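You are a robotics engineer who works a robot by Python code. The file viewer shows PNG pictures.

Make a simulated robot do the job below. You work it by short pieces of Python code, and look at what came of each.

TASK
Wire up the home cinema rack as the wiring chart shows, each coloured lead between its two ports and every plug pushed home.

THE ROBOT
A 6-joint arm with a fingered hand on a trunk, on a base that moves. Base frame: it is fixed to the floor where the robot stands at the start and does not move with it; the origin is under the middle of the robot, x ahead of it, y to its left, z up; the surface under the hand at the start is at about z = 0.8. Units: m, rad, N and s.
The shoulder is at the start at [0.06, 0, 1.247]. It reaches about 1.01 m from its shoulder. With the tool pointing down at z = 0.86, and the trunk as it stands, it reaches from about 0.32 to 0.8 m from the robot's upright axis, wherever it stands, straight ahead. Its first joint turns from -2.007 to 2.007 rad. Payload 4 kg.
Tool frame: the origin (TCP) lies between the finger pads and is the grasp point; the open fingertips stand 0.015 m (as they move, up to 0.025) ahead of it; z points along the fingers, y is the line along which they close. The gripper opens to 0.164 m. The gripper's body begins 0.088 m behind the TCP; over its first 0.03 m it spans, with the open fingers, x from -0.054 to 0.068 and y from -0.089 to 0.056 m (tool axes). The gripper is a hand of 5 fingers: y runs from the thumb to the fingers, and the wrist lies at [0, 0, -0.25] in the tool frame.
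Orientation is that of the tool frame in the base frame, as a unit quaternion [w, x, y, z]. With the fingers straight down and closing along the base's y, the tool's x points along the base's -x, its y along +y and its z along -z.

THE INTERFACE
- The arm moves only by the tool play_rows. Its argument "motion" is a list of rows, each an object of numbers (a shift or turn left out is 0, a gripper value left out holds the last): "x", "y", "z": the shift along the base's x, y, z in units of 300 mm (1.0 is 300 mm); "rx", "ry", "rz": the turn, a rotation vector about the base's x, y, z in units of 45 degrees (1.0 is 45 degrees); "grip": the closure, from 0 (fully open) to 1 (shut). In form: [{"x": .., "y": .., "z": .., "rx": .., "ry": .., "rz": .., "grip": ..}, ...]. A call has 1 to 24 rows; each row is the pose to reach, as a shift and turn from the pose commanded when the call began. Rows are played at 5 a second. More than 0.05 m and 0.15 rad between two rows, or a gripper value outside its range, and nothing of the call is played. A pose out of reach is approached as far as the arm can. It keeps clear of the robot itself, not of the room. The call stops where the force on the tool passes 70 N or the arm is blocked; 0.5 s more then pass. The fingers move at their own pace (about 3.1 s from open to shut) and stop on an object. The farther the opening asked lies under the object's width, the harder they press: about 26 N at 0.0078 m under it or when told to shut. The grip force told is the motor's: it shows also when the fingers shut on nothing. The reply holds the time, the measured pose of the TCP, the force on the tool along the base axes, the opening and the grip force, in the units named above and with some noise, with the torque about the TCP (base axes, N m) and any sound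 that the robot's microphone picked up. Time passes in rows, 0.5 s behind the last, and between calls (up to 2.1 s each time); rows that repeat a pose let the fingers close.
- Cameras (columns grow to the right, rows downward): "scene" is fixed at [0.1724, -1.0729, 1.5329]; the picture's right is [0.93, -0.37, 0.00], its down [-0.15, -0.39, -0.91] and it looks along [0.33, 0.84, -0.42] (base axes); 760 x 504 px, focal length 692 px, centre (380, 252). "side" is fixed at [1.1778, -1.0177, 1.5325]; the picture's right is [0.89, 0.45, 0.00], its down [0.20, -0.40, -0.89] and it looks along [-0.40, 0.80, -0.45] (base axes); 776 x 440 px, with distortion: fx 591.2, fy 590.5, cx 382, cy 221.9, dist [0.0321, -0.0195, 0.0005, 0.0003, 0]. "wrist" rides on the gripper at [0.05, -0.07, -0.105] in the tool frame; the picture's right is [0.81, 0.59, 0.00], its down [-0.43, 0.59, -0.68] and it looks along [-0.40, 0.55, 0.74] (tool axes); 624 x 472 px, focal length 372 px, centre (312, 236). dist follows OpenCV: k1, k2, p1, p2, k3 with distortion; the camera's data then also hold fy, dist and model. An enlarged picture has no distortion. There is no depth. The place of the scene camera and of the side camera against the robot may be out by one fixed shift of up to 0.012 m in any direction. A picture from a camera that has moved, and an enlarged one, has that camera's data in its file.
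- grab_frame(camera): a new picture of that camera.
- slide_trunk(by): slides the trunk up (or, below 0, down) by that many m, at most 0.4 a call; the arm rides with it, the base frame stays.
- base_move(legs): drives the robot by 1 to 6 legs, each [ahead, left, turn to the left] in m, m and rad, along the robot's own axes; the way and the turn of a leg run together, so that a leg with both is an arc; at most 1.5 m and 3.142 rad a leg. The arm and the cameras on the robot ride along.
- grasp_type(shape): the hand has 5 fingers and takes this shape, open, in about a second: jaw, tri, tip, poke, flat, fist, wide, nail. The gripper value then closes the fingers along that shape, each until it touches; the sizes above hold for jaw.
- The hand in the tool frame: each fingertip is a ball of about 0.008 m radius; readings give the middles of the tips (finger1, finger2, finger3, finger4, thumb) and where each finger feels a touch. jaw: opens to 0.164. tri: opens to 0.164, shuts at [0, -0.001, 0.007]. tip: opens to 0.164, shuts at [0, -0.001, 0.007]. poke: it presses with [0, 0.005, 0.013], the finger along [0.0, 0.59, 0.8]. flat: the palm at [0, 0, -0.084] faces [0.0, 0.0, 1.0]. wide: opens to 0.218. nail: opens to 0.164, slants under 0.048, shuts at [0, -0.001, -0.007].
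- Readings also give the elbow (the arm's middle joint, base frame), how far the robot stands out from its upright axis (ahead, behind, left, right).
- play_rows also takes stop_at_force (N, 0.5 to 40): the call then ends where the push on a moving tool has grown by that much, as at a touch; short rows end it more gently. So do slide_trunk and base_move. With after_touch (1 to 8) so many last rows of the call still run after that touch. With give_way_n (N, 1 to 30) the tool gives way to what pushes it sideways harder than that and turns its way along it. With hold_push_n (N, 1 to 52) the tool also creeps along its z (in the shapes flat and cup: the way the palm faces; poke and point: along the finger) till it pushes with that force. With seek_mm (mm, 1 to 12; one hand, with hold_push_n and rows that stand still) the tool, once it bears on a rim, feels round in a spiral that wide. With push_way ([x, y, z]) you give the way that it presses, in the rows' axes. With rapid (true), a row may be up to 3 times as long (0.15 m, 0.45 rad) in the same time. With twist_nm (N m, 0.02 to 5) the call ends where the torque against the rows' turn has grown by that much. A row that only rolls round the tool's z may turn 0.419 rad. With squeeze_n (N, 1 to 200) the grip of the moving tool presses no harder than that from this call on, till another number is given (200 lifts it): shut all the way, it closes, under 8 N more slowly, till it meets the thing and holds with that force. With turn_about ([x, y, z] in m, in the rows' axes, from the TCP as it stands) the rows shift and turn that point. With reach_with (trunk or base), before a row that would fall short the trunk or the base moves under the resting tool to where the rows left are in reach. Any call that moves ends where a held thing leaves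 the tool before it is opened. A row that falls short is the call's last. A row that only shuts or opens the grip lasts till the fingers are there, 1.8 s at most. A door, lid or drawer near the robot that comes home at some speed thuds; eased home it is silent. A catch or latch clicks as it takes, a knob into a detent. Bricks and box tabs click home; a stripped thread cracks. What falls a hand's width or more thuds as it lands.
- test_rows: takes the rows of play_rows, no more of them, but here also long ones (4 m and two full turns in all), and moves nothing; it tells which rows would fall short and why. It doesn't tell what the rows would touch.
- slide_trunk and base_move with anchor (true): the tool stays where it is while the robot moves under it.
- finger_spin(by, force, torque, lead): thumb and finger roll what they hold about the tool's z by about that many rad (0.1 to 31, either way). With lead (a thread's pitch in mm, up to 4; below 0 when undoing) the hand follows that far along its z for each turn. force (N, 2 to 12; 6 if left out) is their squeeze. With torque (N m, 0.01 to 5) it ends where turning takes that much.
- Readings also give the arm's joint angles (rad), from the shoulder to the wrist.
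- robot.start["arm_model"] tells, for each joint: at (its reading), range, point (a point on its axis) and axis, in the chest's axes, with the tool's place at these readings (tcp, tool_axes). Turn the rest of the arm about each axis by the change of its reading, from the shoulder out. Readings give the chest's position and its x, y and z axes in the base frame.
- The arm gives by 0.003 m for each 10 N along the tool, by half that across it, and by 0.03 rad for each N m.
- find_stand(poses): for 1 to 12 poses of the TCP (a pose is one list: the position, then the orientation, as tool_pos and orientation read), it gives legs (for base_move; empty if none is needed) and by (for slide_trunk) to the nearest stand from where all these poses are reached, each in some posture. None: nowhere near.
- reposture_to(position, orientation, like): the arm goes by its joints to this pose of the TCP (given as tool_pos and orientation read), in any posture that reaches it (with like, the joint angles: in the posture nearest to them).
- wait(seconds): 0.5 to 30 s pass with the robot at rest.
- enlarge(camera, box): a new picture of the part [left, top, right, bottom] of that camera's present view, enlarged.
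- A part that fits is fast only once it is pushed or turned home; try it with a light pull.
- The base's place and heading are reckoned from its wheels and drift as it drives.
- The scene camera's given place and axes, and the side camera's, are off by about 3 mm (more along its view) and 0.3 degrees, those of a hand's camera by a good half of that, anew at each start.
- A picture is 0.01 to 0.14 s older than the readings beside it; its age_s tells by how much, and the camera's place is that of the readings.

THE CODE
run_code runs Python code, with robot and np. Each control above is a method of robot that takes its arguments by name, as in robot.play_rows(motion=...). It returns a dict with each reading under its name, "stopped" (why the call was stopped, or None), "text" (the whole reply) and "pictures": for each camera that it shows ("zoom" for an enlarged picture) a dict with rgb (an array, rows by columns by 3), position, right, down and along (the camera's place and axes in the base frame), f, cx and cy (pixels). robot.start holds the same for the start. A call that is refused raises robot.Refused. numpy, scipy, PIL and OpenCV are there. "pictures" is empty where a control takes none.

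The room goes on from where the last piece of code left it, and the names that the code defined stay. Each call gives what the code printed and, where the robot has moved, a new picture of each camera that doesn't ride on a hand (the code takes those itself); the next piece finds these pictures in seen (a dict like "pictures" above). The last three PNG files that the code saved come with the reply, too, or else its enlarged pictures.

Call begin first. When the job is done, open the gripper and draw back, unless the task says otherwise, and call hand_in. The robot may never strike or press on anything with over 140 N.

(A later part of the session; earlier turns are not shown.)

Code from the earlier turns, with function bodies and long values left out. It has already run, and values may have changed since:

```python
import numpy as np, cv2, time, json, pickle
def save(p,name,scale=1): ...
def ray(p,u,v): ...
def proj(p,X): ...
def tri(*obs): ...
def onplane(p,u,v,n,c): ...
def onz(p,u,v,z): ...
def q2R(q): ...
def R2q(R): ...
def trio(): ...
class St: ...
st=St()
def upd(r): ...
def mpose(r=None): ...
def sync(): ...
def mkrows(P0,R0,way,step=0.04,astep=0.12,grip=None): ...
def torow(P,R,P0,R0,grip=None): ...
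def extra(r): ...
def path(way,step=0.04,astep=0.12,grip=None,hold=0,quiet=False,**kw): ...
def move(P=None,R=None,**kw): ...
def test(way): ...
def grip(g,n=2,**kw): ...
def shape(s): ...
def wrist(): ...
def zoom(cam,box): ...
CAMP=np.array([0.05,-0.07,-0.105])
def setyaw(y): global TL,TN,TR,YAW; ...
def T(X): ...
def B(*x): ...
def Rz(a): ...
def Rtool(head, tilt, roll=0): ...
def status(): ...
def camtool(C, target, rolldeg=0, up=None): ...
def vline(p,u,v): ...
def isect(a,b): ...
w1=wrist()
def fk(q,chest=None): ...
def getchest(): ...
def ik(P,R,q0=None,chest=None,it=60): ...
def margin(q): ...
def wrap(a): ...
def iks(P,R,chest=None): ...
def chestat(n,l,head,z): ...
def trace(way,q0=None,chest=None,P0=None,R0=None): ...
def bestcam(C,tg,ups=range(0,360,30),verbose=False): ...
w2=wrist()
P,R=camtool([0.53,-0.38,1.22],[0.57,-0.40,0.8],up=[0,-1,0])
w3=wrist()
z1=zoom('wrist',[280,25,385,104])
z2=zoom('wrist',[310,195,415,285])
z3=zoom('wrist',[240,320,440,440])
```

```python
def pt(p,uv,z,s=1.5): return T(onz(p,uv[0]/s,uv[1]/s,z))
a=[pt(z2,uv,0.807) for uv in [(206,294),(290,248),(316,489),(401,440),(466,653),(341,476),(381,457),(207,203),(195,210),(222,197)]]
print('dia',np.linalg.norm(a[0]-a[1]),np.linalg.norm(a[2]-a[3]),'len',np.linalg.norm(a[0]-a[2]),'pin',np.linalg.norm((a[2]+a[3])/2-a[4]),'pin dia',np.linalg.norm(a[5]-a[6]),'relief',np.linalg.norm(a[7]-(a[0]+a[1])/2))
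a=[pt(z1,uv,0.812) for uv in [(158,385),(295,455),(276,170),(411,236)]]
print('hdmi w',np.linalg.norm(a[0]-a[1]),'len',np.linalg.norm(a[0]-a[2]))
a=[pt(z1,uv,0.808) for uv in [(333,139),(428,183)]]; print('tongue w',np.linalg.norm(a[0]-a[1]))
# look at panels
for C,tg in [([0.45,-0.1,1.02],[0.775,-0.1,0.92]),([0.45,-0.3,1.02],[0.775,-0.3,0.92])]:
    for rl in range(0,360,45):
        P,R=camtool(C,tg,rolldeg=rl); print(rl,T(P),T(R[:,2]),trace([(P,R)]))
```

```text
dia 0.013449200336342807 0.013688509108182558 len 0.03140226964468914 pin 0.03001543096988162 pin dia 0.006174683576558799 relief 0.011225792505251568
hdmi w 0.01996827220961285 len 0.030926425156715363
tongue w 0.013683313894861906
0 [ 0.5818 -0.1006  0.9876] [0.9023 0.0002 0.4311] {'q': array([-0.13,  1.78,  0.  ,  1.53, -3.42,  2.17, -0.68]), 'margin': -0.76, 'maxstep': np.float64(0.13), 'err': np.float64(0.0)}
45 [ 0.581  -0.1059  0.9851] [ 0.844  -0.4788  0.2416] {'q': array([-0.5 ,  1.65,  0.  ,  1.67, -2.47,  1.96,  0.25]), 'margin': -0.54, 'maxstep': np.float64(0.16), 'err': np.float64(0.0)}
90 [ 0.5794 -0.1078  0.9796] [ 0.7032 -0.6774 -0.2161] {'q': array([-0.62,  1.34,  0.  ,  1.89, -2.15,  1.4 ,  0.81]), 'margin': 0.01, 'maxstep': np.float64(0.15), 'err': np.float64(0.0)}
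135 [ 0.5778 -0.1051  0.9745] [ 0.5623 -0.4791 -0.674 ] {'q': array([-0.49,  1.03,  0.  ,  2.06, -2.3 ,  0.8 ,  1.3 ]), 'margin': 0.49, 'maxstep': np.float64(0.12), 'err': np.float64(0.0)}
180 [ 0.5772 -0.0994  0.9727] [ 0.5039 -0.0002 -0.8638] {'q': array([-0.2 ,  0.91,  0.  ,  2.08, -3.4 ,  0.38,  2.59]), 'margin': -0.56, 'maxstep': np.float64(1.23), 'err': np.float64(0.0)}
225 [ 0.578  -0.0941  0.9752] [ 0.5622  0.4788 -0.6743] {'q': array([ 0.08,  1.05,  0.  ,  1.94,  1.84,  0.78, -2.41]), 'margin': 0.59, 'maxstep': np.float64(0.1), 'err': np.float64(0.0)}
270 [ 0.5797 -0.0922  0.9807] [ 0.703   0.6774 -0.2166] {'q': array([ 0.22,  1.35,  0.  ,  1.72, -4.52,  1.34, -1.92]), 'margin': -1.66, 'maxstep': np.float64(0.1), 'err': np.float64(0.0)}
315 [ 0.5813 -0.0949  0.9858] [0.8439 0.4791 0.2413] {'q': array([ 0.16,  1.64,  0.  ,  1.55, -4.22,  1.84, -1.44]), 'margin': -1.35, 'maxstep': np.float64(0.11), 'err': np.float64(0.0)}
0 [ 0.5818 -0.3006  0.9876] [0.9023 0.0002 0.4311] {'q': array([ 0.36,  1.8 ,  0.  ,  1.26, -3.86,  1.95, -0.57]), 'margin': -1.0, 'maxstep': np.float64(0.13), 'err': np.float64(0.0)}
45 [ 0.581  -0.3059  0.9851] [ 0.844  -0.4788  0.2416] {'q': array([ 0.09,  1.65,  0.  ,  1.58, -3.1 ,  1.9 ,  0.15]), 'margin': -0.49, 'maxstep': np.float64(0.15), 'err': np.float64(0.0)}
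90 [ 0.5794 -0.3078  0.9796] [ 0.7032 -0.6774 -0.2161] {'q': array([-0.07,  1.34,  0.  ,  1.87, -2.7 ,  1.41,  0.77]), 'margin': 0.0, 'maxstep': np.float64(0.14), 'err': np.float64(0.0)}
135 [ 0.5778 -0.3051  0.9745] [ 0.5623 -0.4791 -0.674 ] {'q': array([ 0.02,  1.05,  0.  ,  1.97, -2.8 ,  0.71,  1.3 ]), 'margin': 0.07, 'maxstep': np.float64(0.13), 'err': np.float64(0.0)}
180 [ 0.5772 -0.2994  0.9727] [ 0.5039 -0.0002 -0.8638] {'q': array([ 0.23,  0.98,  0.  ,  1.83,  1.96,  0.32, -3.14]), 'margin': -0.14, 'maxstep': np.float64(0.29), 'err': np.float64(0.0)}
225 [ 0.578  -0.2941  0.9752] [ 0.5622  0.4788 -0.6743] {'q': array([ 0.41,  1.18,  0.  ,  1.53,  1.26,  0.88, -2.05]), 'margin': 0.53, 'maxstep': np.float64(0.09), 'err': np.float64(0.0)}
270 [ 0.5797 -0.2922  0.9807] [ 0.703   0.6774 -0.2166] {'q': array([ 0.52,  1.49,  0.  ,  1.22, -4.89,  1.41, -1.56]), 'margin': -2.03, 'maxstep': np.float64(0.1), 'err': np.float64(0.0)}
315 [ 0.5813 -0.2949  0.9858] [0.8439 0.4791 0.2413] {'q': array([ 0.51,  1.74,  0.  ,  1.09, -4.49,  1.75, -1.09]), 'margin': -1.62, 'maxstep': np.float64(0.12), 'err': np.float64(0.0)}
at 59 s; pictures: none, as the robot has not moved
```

```python
lib4 = r'''
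OBS={'table':([0.343,-1.5,0.7],[1.01,0.52,0.80]),'sub':([0.425,0.035,0.8],[0.675,0.285,1.062]),'rack':([0.772,-0.61,0.8],[1.03,0.215,1.08]),
 'chart':([0.78,-0.50,1.08],[0.97,-0.08,1.38]),'lwall':([-3,0.555,0],[3,1,3]),'bwall':([1.05,-3,0],[2,3,3])}
FANG=np.radians([-18,54,126,198,270])
def handsph(tips=None):
    tips=np.array(st.r['fingertips'] if tips is None else tips)
    s=[([0,0,-0.10],0.0,'palm'),(list(CAMP+[0.006,-0.008,-0.008]),0.024,'cam'),([0,0,-0.15],0.034,'neck'),([0,0,-0.18],0.04,'neck'),([0,0,-0.215],0.05,'wrist'),([0,0,-0.25],0.062,'wrist')]
    for a,t in zip(FANG,tips):
        u=np.array([np.cos(a),np.sin(a),0]); b=u*0.04+[0,0,-0.08]
        s.append((list(u*0.036+[0,0,-0.1]),0.021,'palm'))
        L=np.linalg.norm(t-b); bulge=np.sqrt(max(0,0.102**2-L**2))*0.42
        k=b+(t-b)*0.5+u*bulge; k2=b+(t-b)*0.8+u*bulge*0.6
        s+=[(list(t),0.008,'tip'),(list(k),0.011,'knuckle'),(list(k2),0.009,'knuckle'),(list((b+k)/2),0.011,'knuckle')]
    return s
def tipsat(g,sh='jaw'):
    r=0.09-0.082*g
    t=np.array([[r*np.cos(a),r*np.sin(a),0.007] for a in FANG])
    if sh in('tri','tip','nail'): t[0]=[0.112,-0.036,-0.008];t[3]=[-0.112,-0.036,-0.008]
    return t
def clear(q,chest=None,tips=None,hs=None,skip=()):
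    p,R,pts,_=fk(q,chest); hs=hs or handsph(tips)
    C=[p+R@np.array(c) for c,_,_ in hs]; rad=[x[1] for x in hs]; nm=[x[2] for x in hs]
    for s in np.linspace(0,1,7): C.append(pts[4]*(1-s)+pts[3]*s); rad.append(0.055); nm.append('fore')
    for s in np.linspace(0,1,6): C.append(pts[1]*(1-s)+pts[2]*s); rad.append(0.075); nm.append('upper')
    C=np.array(C)@TR; rad=np.array(rad); out={}
    for k,(lo,hi) in OBS.items():
        if k in skip: continue
        d=np.maximum(np.array(lo)-C,C-np.array(hi)); dd=np.linalg.norm(np.maximum(d,0),axis=1)+np.minimum(d.max(1),0)-rad
        i=dd.argmin(); out[k]=(round(float(dd[i]),3),nm[i])
    return out
def trace(way,q0=None,chest=None,P0=None,R0=None,tips=None,skip=()):
    rows=mkrows(st.P if P0 is None else P0,st.R if R0 is None else R0,[(np.array(p),r) for p,r in way],0.02,0.06)
    q=np.array(st.r['joint angles'] if q0 is None else q0,float);mm=9;mj=0;me=0;cl={};hs=handsph(tips)
    for P,R in rows:
        q2,e=ik(P,R,q,chest); mj=max(mj,np.abs(q2-q).max());mm=min(mm,margin(q2));me=max(me,e);q=q2
        for k,v in clear(q,chest,hs=hs,skip=skip).items():
            if k not in cl or v[0]<cl[k][0]: cl[k]=v
    return dict(q=q.round(2),margin=round(mm,2),maxstep=round(float(mj),2),err=round(float(me),4),clear={k:v for k,v in cl.items() if v[0]<0.06})
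def go(way,minclear=0.015,skip=(),force=False,**kw):
    t=trace(way,skip=skip)
    bad=t['margin']<0.02 or t['err']>1e-3 or t['maxstep']>0.5 or any(v[0]<minclear for v in t['clear'].values())
    if bad and not force: raise Exception('bad path %s'%t)
    r=path(way,**kw)
    if r['stopped']: raise Exception('stopped %s'%r['stopped'])
    return r
'''
open('lib4.py','w').write(lib4); exec(lib4)
V=[]
for C,tg in [([0.45,-0.42,1.02],[0.775,-0.42,0.92]),([0.45,-0.22,1.02],[0.775,-0.17,0.92]),([0.47,-0.12,1.02],[0.775,0.0,0.92])]:
    for rl in [135,150,165,195,210,225]:
        P,R=camtool(C,tg,rolldeg=rl); print(rl,T(P),trace([(P,R)]))
```

```text
135 [ 0.5778 -0.4251  0.9745] {'q': array([ 0.25,  1.09,  0.  ,  1.79, -3.05,  0.57,  1.32]), 'margin': -0.18, 'maxstep': 0.14, 'err': 0.0, 'clear': {}}
150 [ 0.5774 -0.4234  0.9734] {'q': array([ 0.3 ,  1.06,  0.  ,  1.74, -3.35,  0.34,  1.76]), 'margin': -0.49, 'maxstep': 0.23, 'err': 0.0, 'clear': {}}
165 [ 0.5772 -0.4215  0.9728] {'q': array([ 0.35,  1.06,  0.  ,  1.66,  2.04,  0.24, -3.5 ]), 'margin': -0.49, 'maxstep': 0.91, 'err': 0.0, 'clear': {}}
195 [ 0.5773 -0.4174  0.973 ] {'q': array([ 0.45,  1.15,  0.  ,  1.42,  1.07,  0.6 , -2.24]), 'margin': 0.75, 'maxstep': 0.08, 'err': 0.0, 'clear': {}}
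210 [ 0.5776 -0.4156  0.9739] {'q': array([ 0.5 ,  1.24,  0.  ,  1.28,  1.01,  0.83, -2.  ]), 'margin': 0.58, 'maxstep': 0.08, 'err': 0.0, 'clear': {}}
225 [ 0.578  -0.4141  0.9752] {'q': array([ 0.54,  1.35,  0.  ,  1.11,  1.01,  1.05, -1.81]), 'margin': 0.36, 'maxstep': 0.09, 'err': 0.0, 'clear': {}}
135 [ 0.5772 -0.2056  0.9749] {'q': array([-0.15,  1.03,  0.  ,  2.09, -2.81,  0.81,  1.35]), 'margin': 0.05, 'maxstep': 0.15, 'err': 0.0, 'clear': {}}
150 [ 0.5766 -0.204   0.9738] {'q': array([-0.08,  0.96,  0.  ,  2.07, -3.01,  0.58,  1.63]), 'margin': -0.15, 'maxstep': 0.19, 'err': 0.0, 'clear': {}}
165 [ 0.5761 -0.2021  0.9732] {'q': array([-0.  ,  0.93,  0.  ,  2.03, -3.42,  0.4 ,  2.13]), 'margin': -0.56, 'maxstep': 0.42, 'err': 0.0, 'clear': {}}
195 [ 0.5756 -0.1981  0.9735] {'q': array([ 0.15,  0.98,  0.  ,  1.88,  1.66,  0.48, -2.76]), 'margin': 0.24, 'maxstep': 0.14, 'err': 0.0, 'clear': {}}
210 [ 0.5756 -0.1962  0.9743] {'q': array([ 0.22,  1.04,  0.  ,  1.79,  1.42,  0.67, -2.4 ]), 'margin': 0.6, 'maxstep': 0.09, 'err': 0.0, 'clear': {}}
225 [ 0.5758 -0.1946  0.9757] {'q': array([ 0.28,  1.13,  0.  ,  1.68,  1.33,  0.87, -2.17]), 'margin': 0.55, 'maxstep': 0.09, 'err': 0.0, 'clear': {}}
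135 [ 0.5909 -0.078   0.9748] {'q': array([-0.4 ,  1.02,  0.  ,  2.12, -2.8 ,  0.84,  1.36]), 'margin': 0.07, 'maxstep': 0.16, 'err': 0.0, 'clear': {'sub': (0.009, 'tip')}}
150 [ 0.5899 -0.0765  0.9737] {'q': array([-0.32,  0.96,  0.  ,  2.11, -2.99,  0.61,  1.64]), 'margin': -0.13, 'maxstep': 0.21, 'err': 0.0, 'clear': {'sub': (-0.005, 'tip')}}
165 [ 0.5891 -0.0747  0.9731] {'q': array([-0.24,  0.92,  0.  ,  2.07, -3.38,  0.43,  2.1 ]), 'margin': -0.52, 'maxstep': 0.53, 'err': 0.0, 'clear': {'sub': (-0.013, 'tip')}}
195 [ 0.5877 -0.0709  0.9734] {'q': array([-0.08,  0.96,  0.  ,  1.93,  1.73,  0.48, -2.83]), 'margin': 0.17, 'maxstep': 0.16, 'err': 0.0, 'clear': {'sub': (-0.006, 'tip')}}
210 [ 0.5872 -0.0691  0.9742] {'q': array([-0.01,  1.02,  0.  ,  1.84,  1.47,  0.66, -2.46]), 'margin': 0.54, 'maxstep': 0.1, 'err': 0.0, 'clear': {'sub': (0.008, 'tip')}}
225 [ 0.587  -0.0676  0.9755] {'q': array([ 0.05,  1.11,  0.  ,  1.74,  1.36,  0.86, -2.22]), 'margin': 0.56, 'maxstep': 0.11, 'err': 0.0, 'clear': {'sub': (0.028, 'tip')}}
at 59 s; pictures: none, as the robot has not moved
```

```python
V=[]
for i,(C,tg) in enumerate([([0.45,-0.42,1.02],[0.775,-0.42,0.92]),([0.45,-0.22,1.02],[0.775,-0.17,0.92]),([0.47,-0.125,1.02],[0.775,0.0,0.92])]):
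    P,R=camtool(C,tg,rolldeg=225); go([(P,R)],hold=2); status()
    w=zoom('wrist',[0,0,624,472]); w=wrist(); V.append(w); save(w,'abc'[i]+'.png',1.5)
```

```text
T [ 0.578  -0.4143  0.9746] q [-0.009, 0.444, 0.801, 0.402] F [-1.3, -0.6, -0.2] open 0.218 gf 0.0 J [0.546, 1.349, 0.0, 1.114, 1.012, 1.049, -1.808] base [0.0003, -0.0001, 0.005] trunk [-0.925, 0.065]
T [ 0.5771 -0.1969  0.9752] q [-0.038, 0.379, 0.833, 0.401] F [-0.5, -0.5, -0.2] open 0.218 gf 0.1 J [0.281, 1.124, 0.0, 1.682, 1.328, 0.862, -2.178] base [0.0003, -0.0001, 0.005] trunk [-0.925, 0.065]
T [ 0.5877 -0.0722  0.9739] q [-0.083, 0.28, 0.871, 0.395] F [-0.6, -0.6, -0.7] open 0.218 gf 0.1 J [0.065, 1.11, 0.0, 1.726, 1.339, 0.862, -2.217] base [0.0003, -0.0001, 0.005] trunk [-0.925, 0.065]
at 68 s; pictures: scene, side, a.png, b.png, c.png
```

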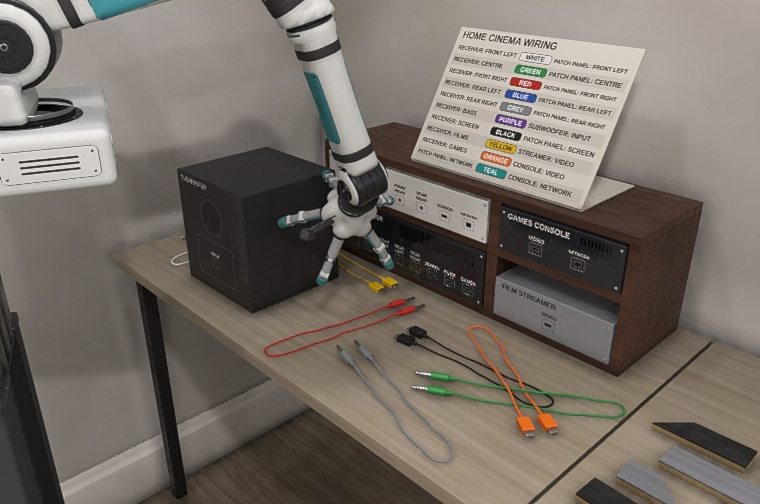

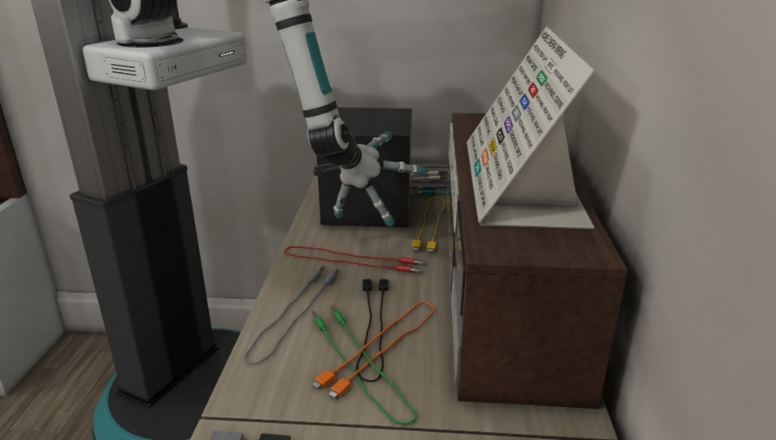

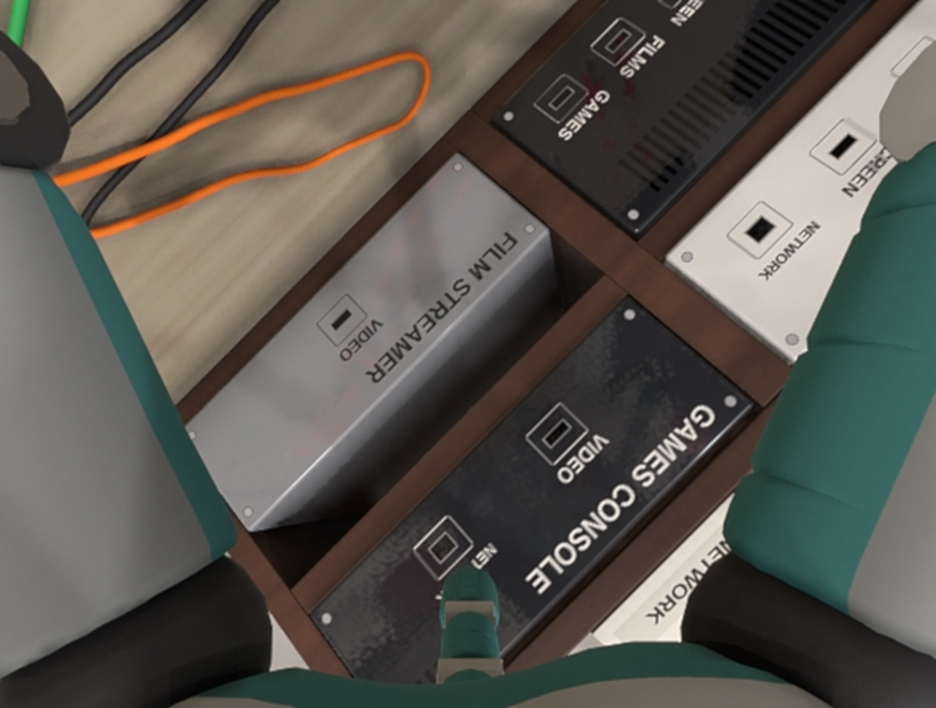

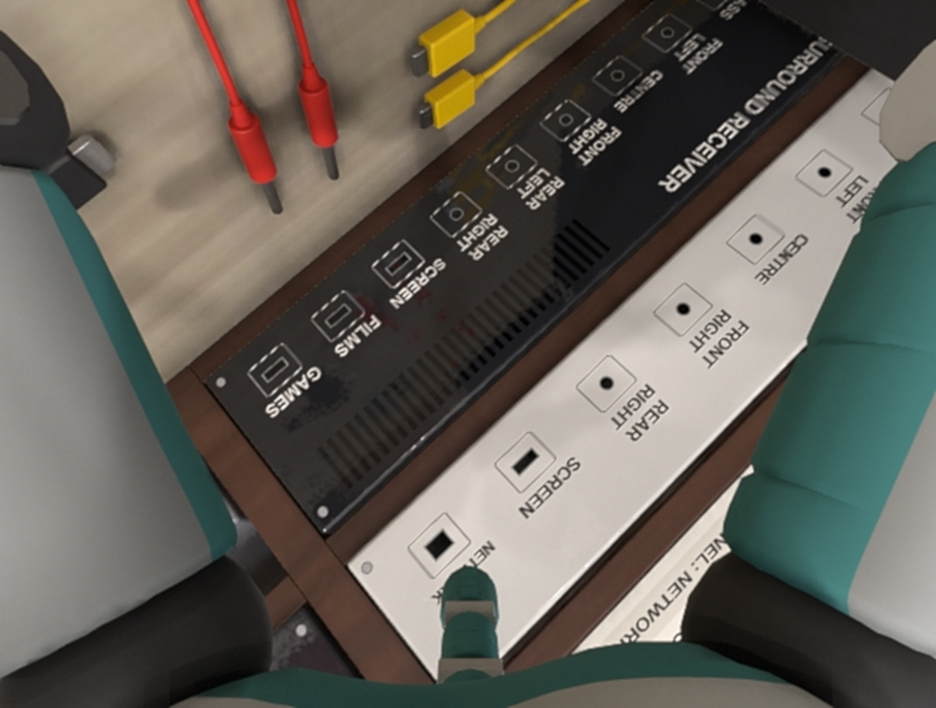

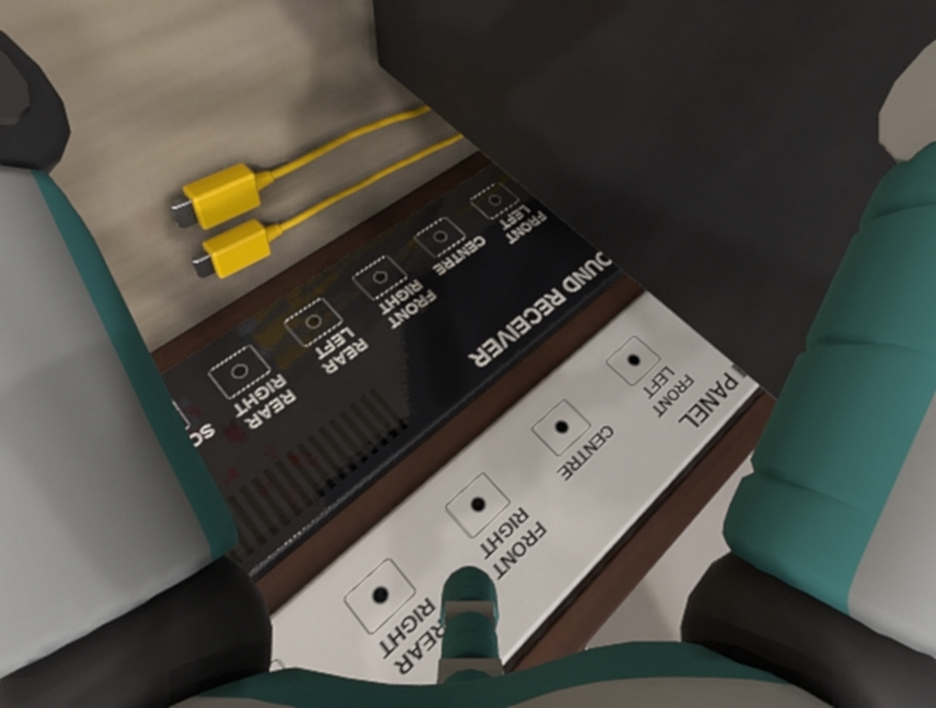

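```python
obs={'rGAMES':[(0,561,99),(1,275,371)],'rFILMS':[(0,618,42),(1,338,315)],'pNET':[(0,760,230),(1,440,545)],'pSCR':[(0,842,147),(1,525,462)],
'rRR':[(1,456,214),(2,239,372)],'rRL':[(1,512,166),(2,314,321)],'rFR':[(1,566,120),(2,380,277)],'rC':[(1,617,76),(2,440,237)],'rFL':[(1,667,33),(2,494,200)],
'pRR':[(1,606,383),(2,379,595)],'pFR':[(1,683,309),(2,478,505)],'pC':[(1,755,239),(2,561,427)],'pFL':[(1,824,173),(2,633,360)]}
for k,o in obs.items():
    X,e=tri(*[(V[i],u/1.5,v/1.5) for i,u,v in o]); print(k,T(X),e,[T(onplane(V[i],u/1.5,v/1.5,TN,0.777)) for i,u,v in o])
for k,(u,v) in {'sVID':(342,320),'cVID':(557,433),'cNET':(443,548)}.items(): print(k,T(onplane(V[0],u/1.5,v/1.5,TN,0.777)))
z=zoom('wrist',[215,360,300,430]); save(z,'a.png')
z=zoom('wrist',[125,215,210,285]); save(z,'b.png')
z=zoom('wrist',[105,100,200,190]); save(z,'c.png')
```

```text
rGAMES [ 0.7667 -0.2647  0.8474] [0.0003, 0.0003] [array([ 0.777 , -0.2596,  0.8413]), array([ 0.777 , -0.2662,  0.8421])]
rFILMS [ 0.7674 -0.2135  0.8464] [0.0003, 0.0003] [array([ 0.777 , -0.2073,  0.8413]), array([ 0.777 , -0.2133,  0.8408])]
pNET [ 0.7677 -0.2563  0.9915] [0.0003, 0.0003] [array([ 0.777 , -0.2515,  0.9903]), array([ 0.777 , -0.2574,  0.9909])]
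pSCR [ 0.7674 -0.192   0.991 ] [0.0002, 0.0002] [array([ 0.777 , -0.185 ,  0.9899]), array([ 0.777 , -0.1911,  0.9904])]
rRR [ 0.7698 -0.1121  0.8448] [0.0003, 0.0003] [array([ 0.777 , -0.1096,  0.8405]), array([ 0.777 , -0.1119,  0.841 ])]
rRL [ 0.7729 -0.0594  0.8427] [0.0001, 0.0001] [array([ 0.777 , -0.0573,  0.8403]), array([ 0.777 , -0.0586,  0.8404])]
rFR [ 0.7717 -0.0086  0.8433] [0.0002, 0.0002] [array([ 0.777 , -0.005 ,  0.8402]), array([ 0.777 , -0.0066,  0.8404])]
rC [0.7745 0.0444 0.8416] [0.0003, 0.0003] [array([0.777 , 0.0466, 0.8398]), array([0.777 , 0.0456, 0.8405])]
rFL [0.7739 0.0959 0.8414] [0.0002, 0.0002] [array([0.777 , 0.0991, 0.8396]), array([0.777 , 0.0981, 0.8398])]
pRR [ 0.7688 -0.1265  0.991 ] [0.0004, 0.0004] [array([ 0.777 , -0.1241,  0.9898]), array([ 0.777 , -0.1266,  0.9906])]
pFR [ 0.7701 -0.0605  0.9911] [0.0007, 0.0007] [array([ 0.777 , -0.057 ,  0.9898]), array([ 0.777 , -0.0591,  0.9912])]
pC [0.772  0.0062 0.9904] [0.0007, 0.0007] [array([0.777 , 0.0098, 0.9893]), array([0.777 , 0.0083, 0.9906])]
pFL [0.7736 0.0736 0.9902] [0.0005, 0.0005] [array([0.777 , 0.0767, 0.9894]), array([0.777 , 0.0757, 0.9904])]
sVID [ 0.777  -0.4619  0.8423]
cVID [ 0.777  -0.4153  0.9905]
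cNET [ 0.777  -0.5079  0.991 ]
at 68 s; pictures: a.png, b.png, c.png
```

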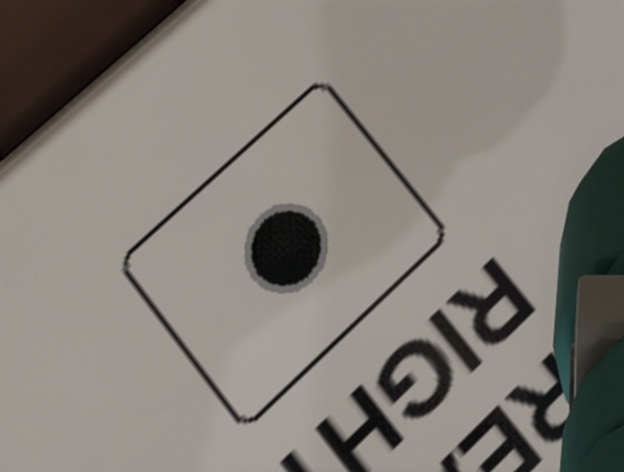

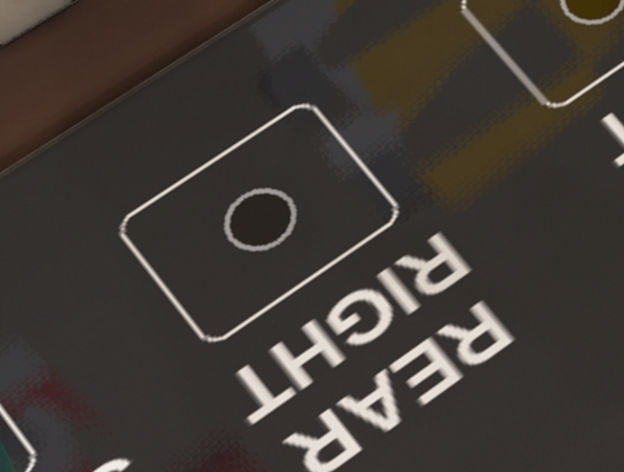

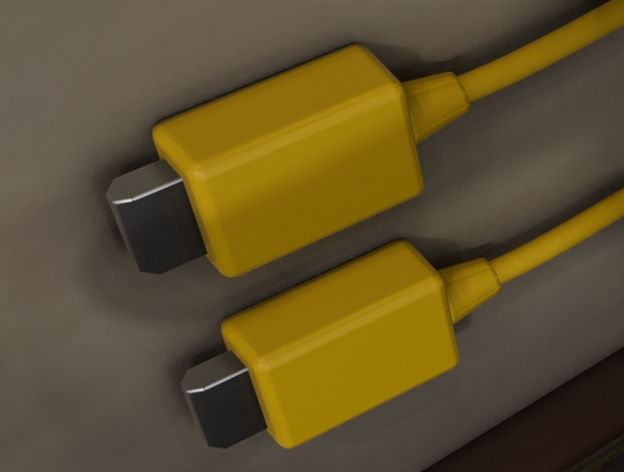

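```python
for uv in [(356,249),(387,254),(420,260),(349,289),(379,293),(412,299)]: print(pt(w2,uv,0.807))
for z in [1.05,1.15,1.25,1.4]:
    for l0 in [0.0,0.1]:
        ch=chestat(0,l0,-22,z)
        print(z,l0,iks(B(0.65,-0.19,0.82),Rtool(-8,60),ch), iks(B(0.7,-0.11,0.86),Rtool(0,60),ch))
```

```text
[ 0.7039 -0.199   0.807 ]
[ 0.6741 -0.1939  0.807 ]
[ 0.6426 -0.1879  0.807 ]
[ 0.7107 -0.1611  0.807 ]
[ 0.6818 -0.1571  0.807 ]
[ 0.6502 -0.1513  0.807 ]
1.05 0.0 [(-0.02, array([-0.04,  0.62,  0.  ,  2.19,  2.88,  0.73,  0.1 ])), (-0.04, array([-0.04,  0.62,  0.  ,  2.19, -0.26, -0.73, -3.05]))] [(0.03, array([-0.19,  0.56,  0.  ,  2.11,  2.83,  0.59,  0.16])), (0.02, array([-0.19,  0.56,  0.  ,  2.11, -0.31, -0.59, -2.99]))]
1.05 0.1 [(0.3, array([0.17, 0.68, 0.  , 2.05, 2.56, 0.68, 0.25])), (0.11, array([ 0.17,  0.68,  0.  ,  2.05, -0.58, -0.68, -2.89]))] [(0.38, array([0.02, 0.61, 0.  , 2.01, 2.48, 0.6 , 0.35])), (0.22, array([ 0.02,  0.61,  0.  ,  2.01, -0.66, -0.6 , -2.79]))]
1.15 0.0 [(-0.05, array([-0.04,  0.91,  0.  ,  2.08,  2.92,  0.89,  0.04])), (-0.1, array([-0.04,  0.91,  0.  ,  2.08, -0.23, -0.89, -3.1 ]))] [(-0.03, array([-0.19,  0.82,  0.  ,  2.03,  2.89,  0.77,  0.08])), (-0.06, array([-0.19,  0.82,  0.  ,  2.03, -0.25, -0.77, -3.06]))]
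1.15 0.1 [(0.22, array([0.17, 0.94, 0.  , 1.94, 2.64, 0.82, 0.14])), (-0.0, array([ 0.17,  0.94,  0.  ,  1.94, -0.5 , -0.82, -3.  ]))] [(0.26, array([0.02, 0.86, 0.  , 1.93, 2.6 , 0.73, 0.2 ])), (0.06, array([ 0.02,  0.86,  0.  ,  1.93, -0.54, -0.73, -2.94]))]
1.25 0.0 [(-0.07, array([-0.04,  1.19,  0.  ,  1.89,  2.93,  0.99,  0.01])), (-0.13, array([-0.04,  1.19,  0.  ,  1.89, -0.21, -0.99, -3.13]))] [(-0.06, array([-0.19,  1.1 ,  0.  ,  1.88,  2.92,  0.88,  0.04])), (-0.1, array([-0.19,  1.1 ,  0.  ,  1.88, -0.22, -0.88, -3.1 ]))]
1.25 0.1 [(0.18, array([0.17, 1.21, 0.  , 1.77, 2.68, 0.9 , 0.08])), (-0.06, array([ 0.17,  1.21,  0.  ,  1.77, -0.46, -0.9 , -3.06]))] [(0.2, array([0.03, 1.12, 0.  , 1.78, 2.66, 0.83, 0.13])), (-0.01, array([ 0.03,  1.12,  0.  ,  1.78, -0.48, -0.83, -3.02]))]
1.4 0.0 [(-0.07, array([-0.04,  1.61,  0.  ,  1.49,  2.93,  1.01,  0.01])), (-0.13, array([-0.04,  1.61,  0.  ,  1.49, -0.21, -1.01, -3.13]))] [(-0.07, array([-0.19,  1.51,  0.  ,  1.52,  2.93,  0.94,  0.03])), (-0.11, array([-0.19,  1.51,  0.  ,  1.52, -0.21, -0.94, -3.12]))]
1.4 0.1 [(0.18, array([0.17, 1.64, 0.  , 1.36, 2.68, 0.91, 0.07])), (-0.07, array([ 0.17,  1.64,  0.  ,  1.36, -0.46, -0.91, -3.07]))] [(0.19, array([0.03, 1.53, 0.  , 1.42, 2.68, 0.88, 0.09])), (-0.04, array([ 0.03,  1.53,  0.  ,  1.42, -0.46, -0.88, -3.05]))]
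at 68 s; pictures: none, as the robot has not moved
```

```python
def pinchpose(X,head,tilt,roll,r):
    # X: base-frame point midway between the two lowest tips, at finger radius r
    R0=Rtool(head,tilt,0); return np.array(X)-R0@np.array([0,0.809*r,0.0065]), Rtool(head,tilt,roll)
def g4r(r): return (0.09-r)/0.082
move(B(0.56,-0.17,1.0)); shape('jaw'); grip(g4r(0.031),3)
for roll in [-72,72,-144,144]:
    P,R=pinchpose(B(0.653,-0.19,0.85),-10,60,roll,0.031)
    print(roll,trace([(P,R)]),iks(P,R))
```

```text
-72 {'q': array([-0.06,  1.44,  0.  ,  1.66,  2.99,  1.01, -1.25]), 'margin': -0.13, 'maxstep': 0.05, 'err': 0.0, 'clear': {'table': (0.039, 'knuckle')}} [(0.41, array([-0.06,  1.44,  0.  ,  1.66, -0.15, -1.01,  1.89])), (-0.13, array([-0.06,  1.44,  0.  ,  1.66,  2.99,  1.01, -1.25]))]
72 {'q': array([-0.06,  1.44,  0.  ,  1.66,  2.99,  1.01, -5.02]), 'margin': -2.02, 'maxstep': 0.15, 'err': 0.0, 'clear': {'table': (0.039, 'knuckle')}} [(0.41, array([-0.06,  1.44,  0.  ,  1.66, -0.15, -1.01, -1.88])), (-0.13, array([-0.06,  1.44,  0.  ,  1.66,  2.99,  1.01,  1.26]))]
-144 {'q': array([-0.06,  1.44,  0.  ,  1.66,  2.99,  1.01, -2.51]), 'margin': -0.13, 'maxstep': 0.09, 'err': 0.0, 'clear': {'table': (0.04, 'knuckle')}} [(0.41, array([-0.06,  1.44,  0.  ,  1.66, -0.15, -1.01,  0.63])), (-0.13, array([-0.06,  1.44,  0.  ,  1.66,  2.99,  1.01, -2.51]))]
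144 {'q': array([-0.06,  1.44,  0.  ,  1.66,  2.99,  1.01, -3.76]), 'margin': -0.76, 'maxstep': 0.13, 'err': 0.0, 'clear': {'table': (0.024, 'cam')}} [(0.41, array([-0.06,  1.44,  0.  ,  1.66, -0.15, -1.01, -0.62])), (-0.13, array([-0.06,  1.44,  0.  ,  1.66,  2.99,  1.01,  2.52]))]
at 74 s; pictures: scene, side
```

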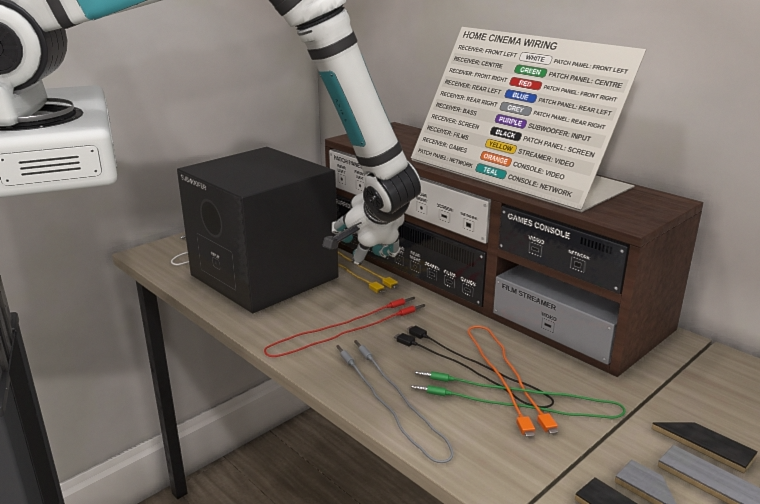

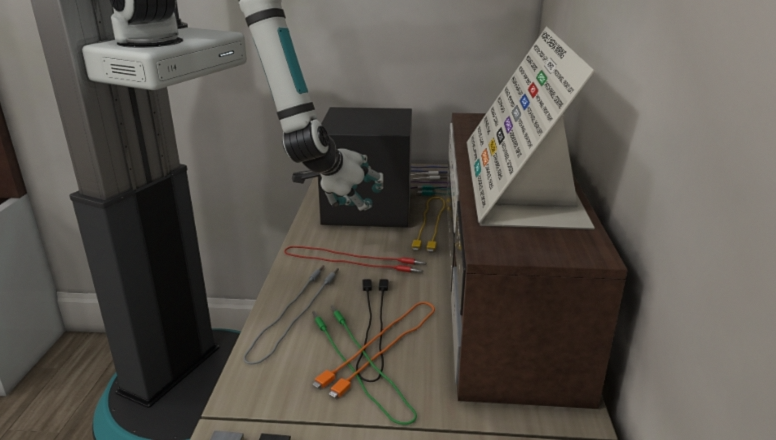

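```python
def jtrace(q1,tips=None):
    q0=np.array(st.r['joint angles']); cl={}; hs=handsph(tips); ps=[]
    for s in np.linspace(0,1,25):
        q=q0+(q1-q0)*s; ps.append(T(fk(q)[0]))
        for k,v in clear(q,hs=hs).items():
            if k not in cl or v[0]<cl[k][0]: cl[k]=v
    ps=np.array(ps)
    return {k:v for k,v in cl.items() if v[0]<0.1}, ps.min(0), ps.max(0)
def repost(P,R,q,minclear=0.03):
    cl=jtrace(q); 
    if any(v[0]<minclear for v in cl[0].values()): raise Exception('bad joint path %s'%(cl,))
    r=upd(robot.reposture_to(position=[float(x) for x in P],orientation=R2q(R),like=[float(x) for x in q]))
    if extra(r): print('  >',extra(r))
    st.P,st.R=np.array(P),R
    if r['stopped'] or np.linalg.norm(mpose()[0]-P)>0.008: 
        st.P,st.R=mpose(); raise Exception('repost off %s'%r['stopped'])
    return r
r=upd(robot.slide_trunk(by=-0.0001)) if 0 else None
P,R=pinchpose(B(0.60,-0.19,1.0),-10,60,-72,0.031)
q=iks(P,R)[0][1]; print(q,jtrace(q))
repost(P,R,q); status()
r=upd(robot.slide_trunk(by=-0.17,anchor=True)); print(extra(r)); sync(); status()
P,R=pinchpose(B(0.65,-0.19,0.85),-10,60,-72,0.031)
go([(P,R)],hold=2); status()
w=wrist(); save(w,'a.png',1.5)
```

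```text
[-0.02  1.    0.    2.13 -0.19 -1.04  1.88] ({'table': (0.087, 'tip')}, array([ 0.4885, -0.281 ,  0.9068]), array([ 0.609 , -0.1727,  1.0261]))
T [ 0.6072 -0.191   1.0234] q [-0.129, 0.864, -0.046, 0.484] F [-1.2, -0.1, -0.3] open 0.0458 gf 0.0 J [-0.012, 0.998, 0.0, 2.133, -0.197, -1.04, 1.888] base [0.0003, -0.0001, 0.005] trunk [-0.925, 0.065]
[]
T [ 0.6066 -0.1913  1.0251] q [-0.128, 0.865, -0.046, 0.484] F [-1.4, -0.2, 0.4] open 0.0458 gf 0.1 J [-0.01, 0.478, 0.0, 2.344, -0.255, -0.737, 1.976] base [0.0003, -0.0001, 0.005] trunk [-0.755, 0.235]
T [ 0.6561 -0.1927  0.8737] q [-0.128, 0.865, -0.046, 0.484] F [0.9, 0.4, 0.3] open 0.0458 gf 0.1 J [-0.054, 0.967, 0.0, 2.033, -0.168, -0.909, 1.911] base [0.0003, -0.0001, 0.005] trunk [-0.755, 0.235]
at 85 s; pictures: scene, side, a.png
```

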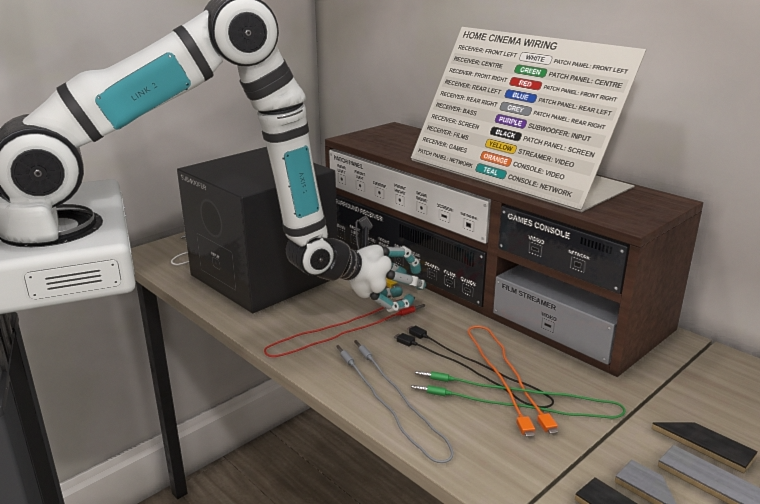

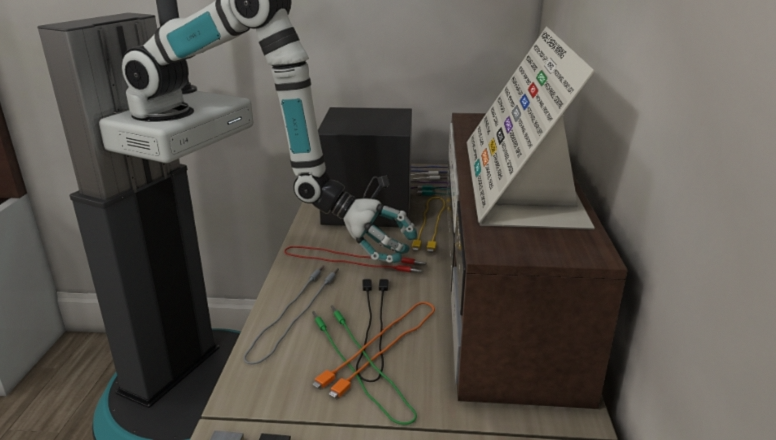

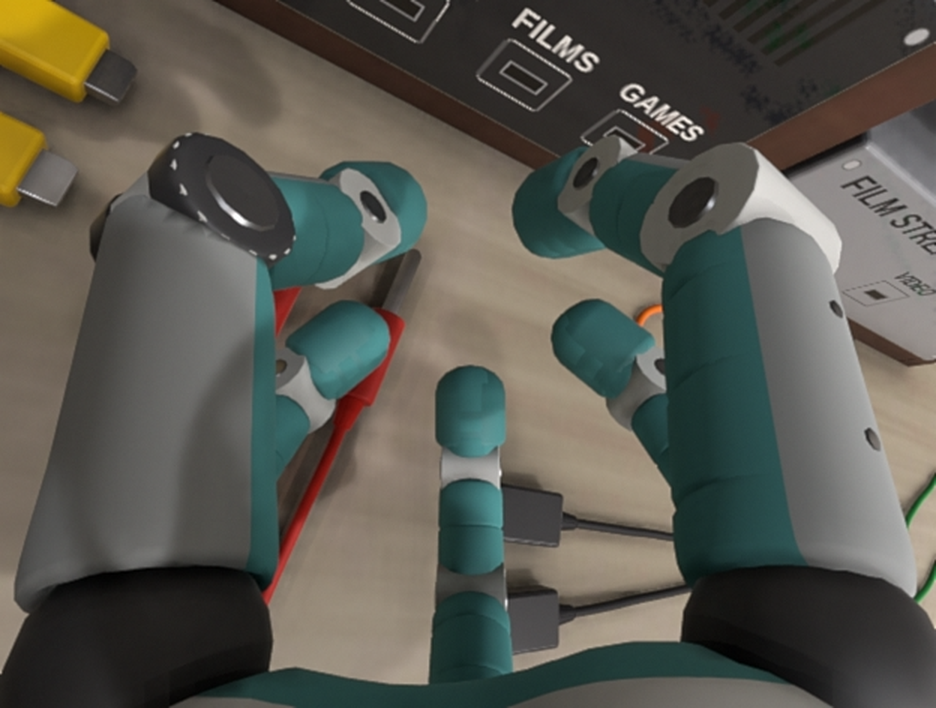

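```python
for uv in [(415,252),(392,316),(357,397),(343,428)]: print(pt(w,uv,0.807))
P,R=pinchpose(B(0.652,-0.1895,0.822),-10,60,-72,0.031)
go([(P,R)],hold=2,skip=('table',)); status()
w=wrist(); save(w,'a.png',1.5)
def tipsT(r=None):
    r=r or st.r; P,R=mpose(r); return np.array([T(P+R@np.array(t)) for t in r['fingertips']])
print(tipsT())
```

```text
[ 0.7053 -0.2002  0.807 ]
[ 0.6781 -0.1963  0.807 ]
[ 0.6465 -0.1898  0.807 ]
[ 0.6353 -0.1874  0.807 ]
T [ 0.6583 -0.1906  0.8475] q [-0.128, 0.865, -0.046, 0.484] F [-0.5, -0.8, -0.6] open 0.0458 gf 0.1 J [-0.061, 1.047, 0.0, 1.981, -0.159, -0.937, 1.904] base [0.0003, -0.0001, 0.005] trunk [-0.755, 0.235]
[[ 0.6783 -0.1942  0.87  ]
 [ 0.6623 -0.2205  0.8529]
 [ 0.6486 -0.2073  0.8227]
 [ 0.6542 -0.1723  0.8226]
 [ 0.6743 -0.1644  0.8525]]
at 86 s; pictures: scene, side, a.png
```

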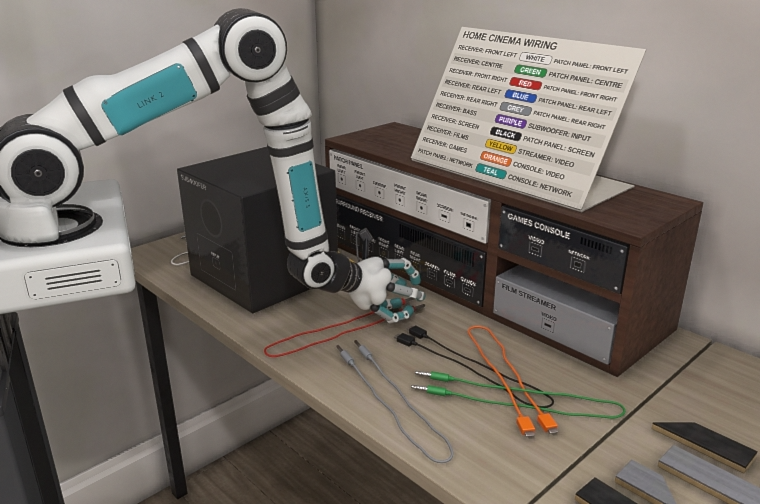

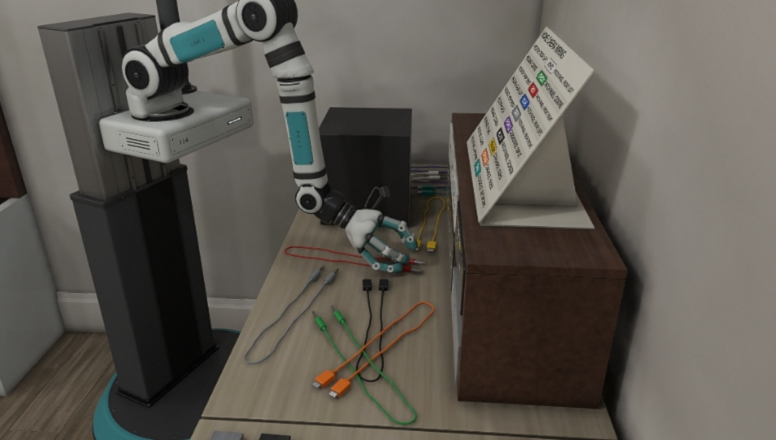

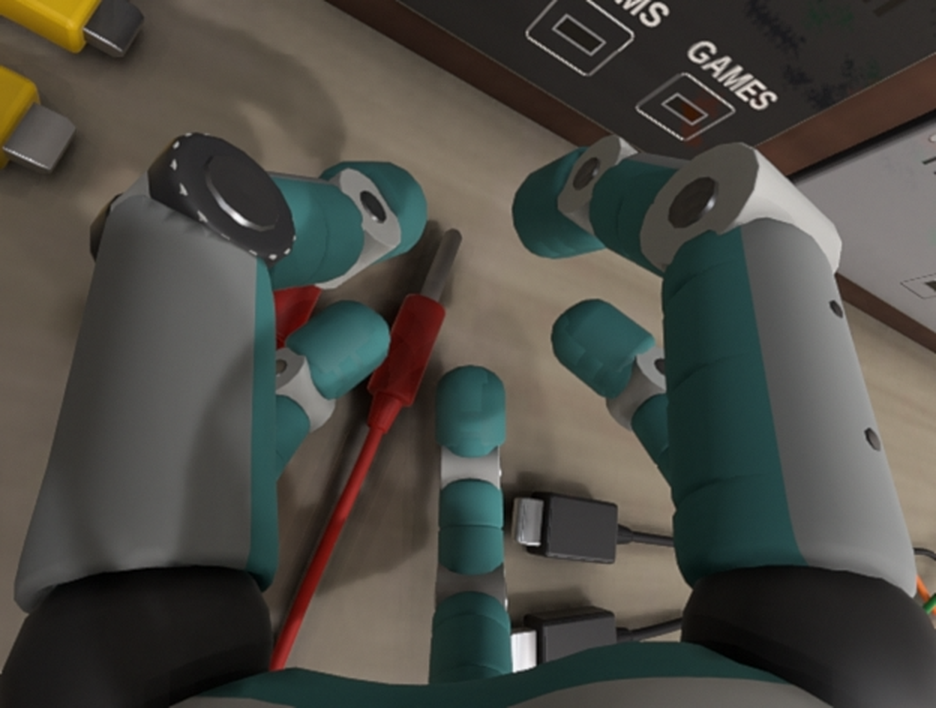

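```python
for uv in [(454,230),(425,301),(391,397),(378,430)]: print(pt(w,uv,0.807))
P=st.P+B(0.001,-0.001,-0.022)
r=move(P,step=0.002,stop_at_force=2.0); status(); print(r['text']); print(tipsT())
def fz(cam,X,half=0.07):
    p=robot.start['pictures'][cam]; u,v=proj(p,X); d=(np.array(X)-p['position'])@p['along']; h=half*p['f']/d
    H,W=p['rgb'].shape[:2]; hw=h*W/H
    u=np.clip(u,hw,W-hw); v=np.clip(v,h,H-h)
    return zoom(cam,[u-hw,v-h,u+hw,v+h])
def look(name='a.png',half=0.07,X=None,wb=None):
    X=mpose()[0] if X is None else X
    global LS,LD,LW
    LS=fz('scene',X,half); LD=fz('side',X,half); LW=wrist() if wb is None else zoom('wrist',wb)
    im=np.zeros((944,776+624,3),np.uint8); im[:504,:760]=LS['rgb']; im[504:,:776]=LD['rgb']; im[:472,776:]=LW['rgb']
    save(im,name)
look()
```

```text
[ 0.706  -0.2004  0.807 ]
[ 0.678  -0.1947  0.807 ]
[ 0.6453 -0.1896  0.807 ]
[ 0.6349 -0.1876  0.807 ]
  > ['touch: [-, -, -, [-0.0521, -0.0123, -0.0045], -]', "stopped in row 7: the force on the tool changed by as much as was asked; the commanded pose now lies on the row's line, as far along as the tool got"]
  STOPPED stopped in row 7: the force on the tool changed by as much as was asked; the commanded pose now lies on the row's line, as far along as the tool got
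T [ 0.6593 -0.1906  0.8367] q [-0.129, 0.865, -0.045, 0.483] F [0.8, 0.4, 0.2] open 0.0457 gf 0.1 J [-0.059, 1.073, 0.0, 1.962, -0.161, -0.942, 1.904] base [0.0003, -0.0001, 0.005] trunk [-0.755, 0.235]
time: 87.7
tool_pos: [0.6827, 0.0703, 0.8367]
orientation: [-0.129, 0.865, -0.045, 0.483]
force: [0.8, 0.4, 0.2]
moment: [-0.04, 0.02, 0.0]
opening: 0.0457
grip_force: 0.1
shape: jaw
fingertips: [[0.0282, -0.0091, 0.0063], [0.0177, 0.0245, 0.0053], [-0.018, 0.0249, 0.0066], [-0.0293, -0.0087, 0.0061], [0.0006, -0.0303, 0.0071]]
touch: [-, -, -, [-0.0521, -0.0123, -0.0045], -]
joint angles: [-0.059, 1.073, 0.0, 1.962, -0.161, -0.942, 1.904]
elbow: [0.389, 0.0209, 1.3616]
joints allow a turn about the tool's z of: [1.047, -4.887]
trunk travel left (down, up): [-0.755, 0.235]
robot x, y, heading: [0.0003, -0.0001, 0.005]
stands out: [0.715, 0.308, 0.308, 0.308]
chest position: [0.002, 0.0018, 1.2268]
chest axes: [[1.0, 0.0, -0.0018], [0.0, 1.0, -0.001], [0.0018, 0.001, 1.0]]
stopped in row 7: the force on the tool changed by as much as was asked; the commanded pose now lies on the row's line, as far along as the tool got
[[ 0.6793 -0.1941  0.8592]
 [ 0.6634 -0.2205  0.8421]
 [ 0.6496 -0.2073  0.8119]
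 [ 0.6551 -0.1723  0.8118]
 [ 0.6752 -0.1643  0.8417]]
Traceback (most recent call last):
  File "code22", line 16, in <module>
    look()
    ~~~~^^
  File "code22", line 14, in look
    im=np.zeros((944,776+624,3),np.uint8); im[:504,:760]=LS['rgb']; im[504:,:776]=LD['rgb']; im[:472,776:]=LW['rgb']
                                                                    ~~^^^^^^^^^^^
ValueError: could not broadcast input array from shape (443,776,3) into shape (440,776,3)
at 88 s; pictures: scene, side, 116_zoom.png, 117_zoom.png
```

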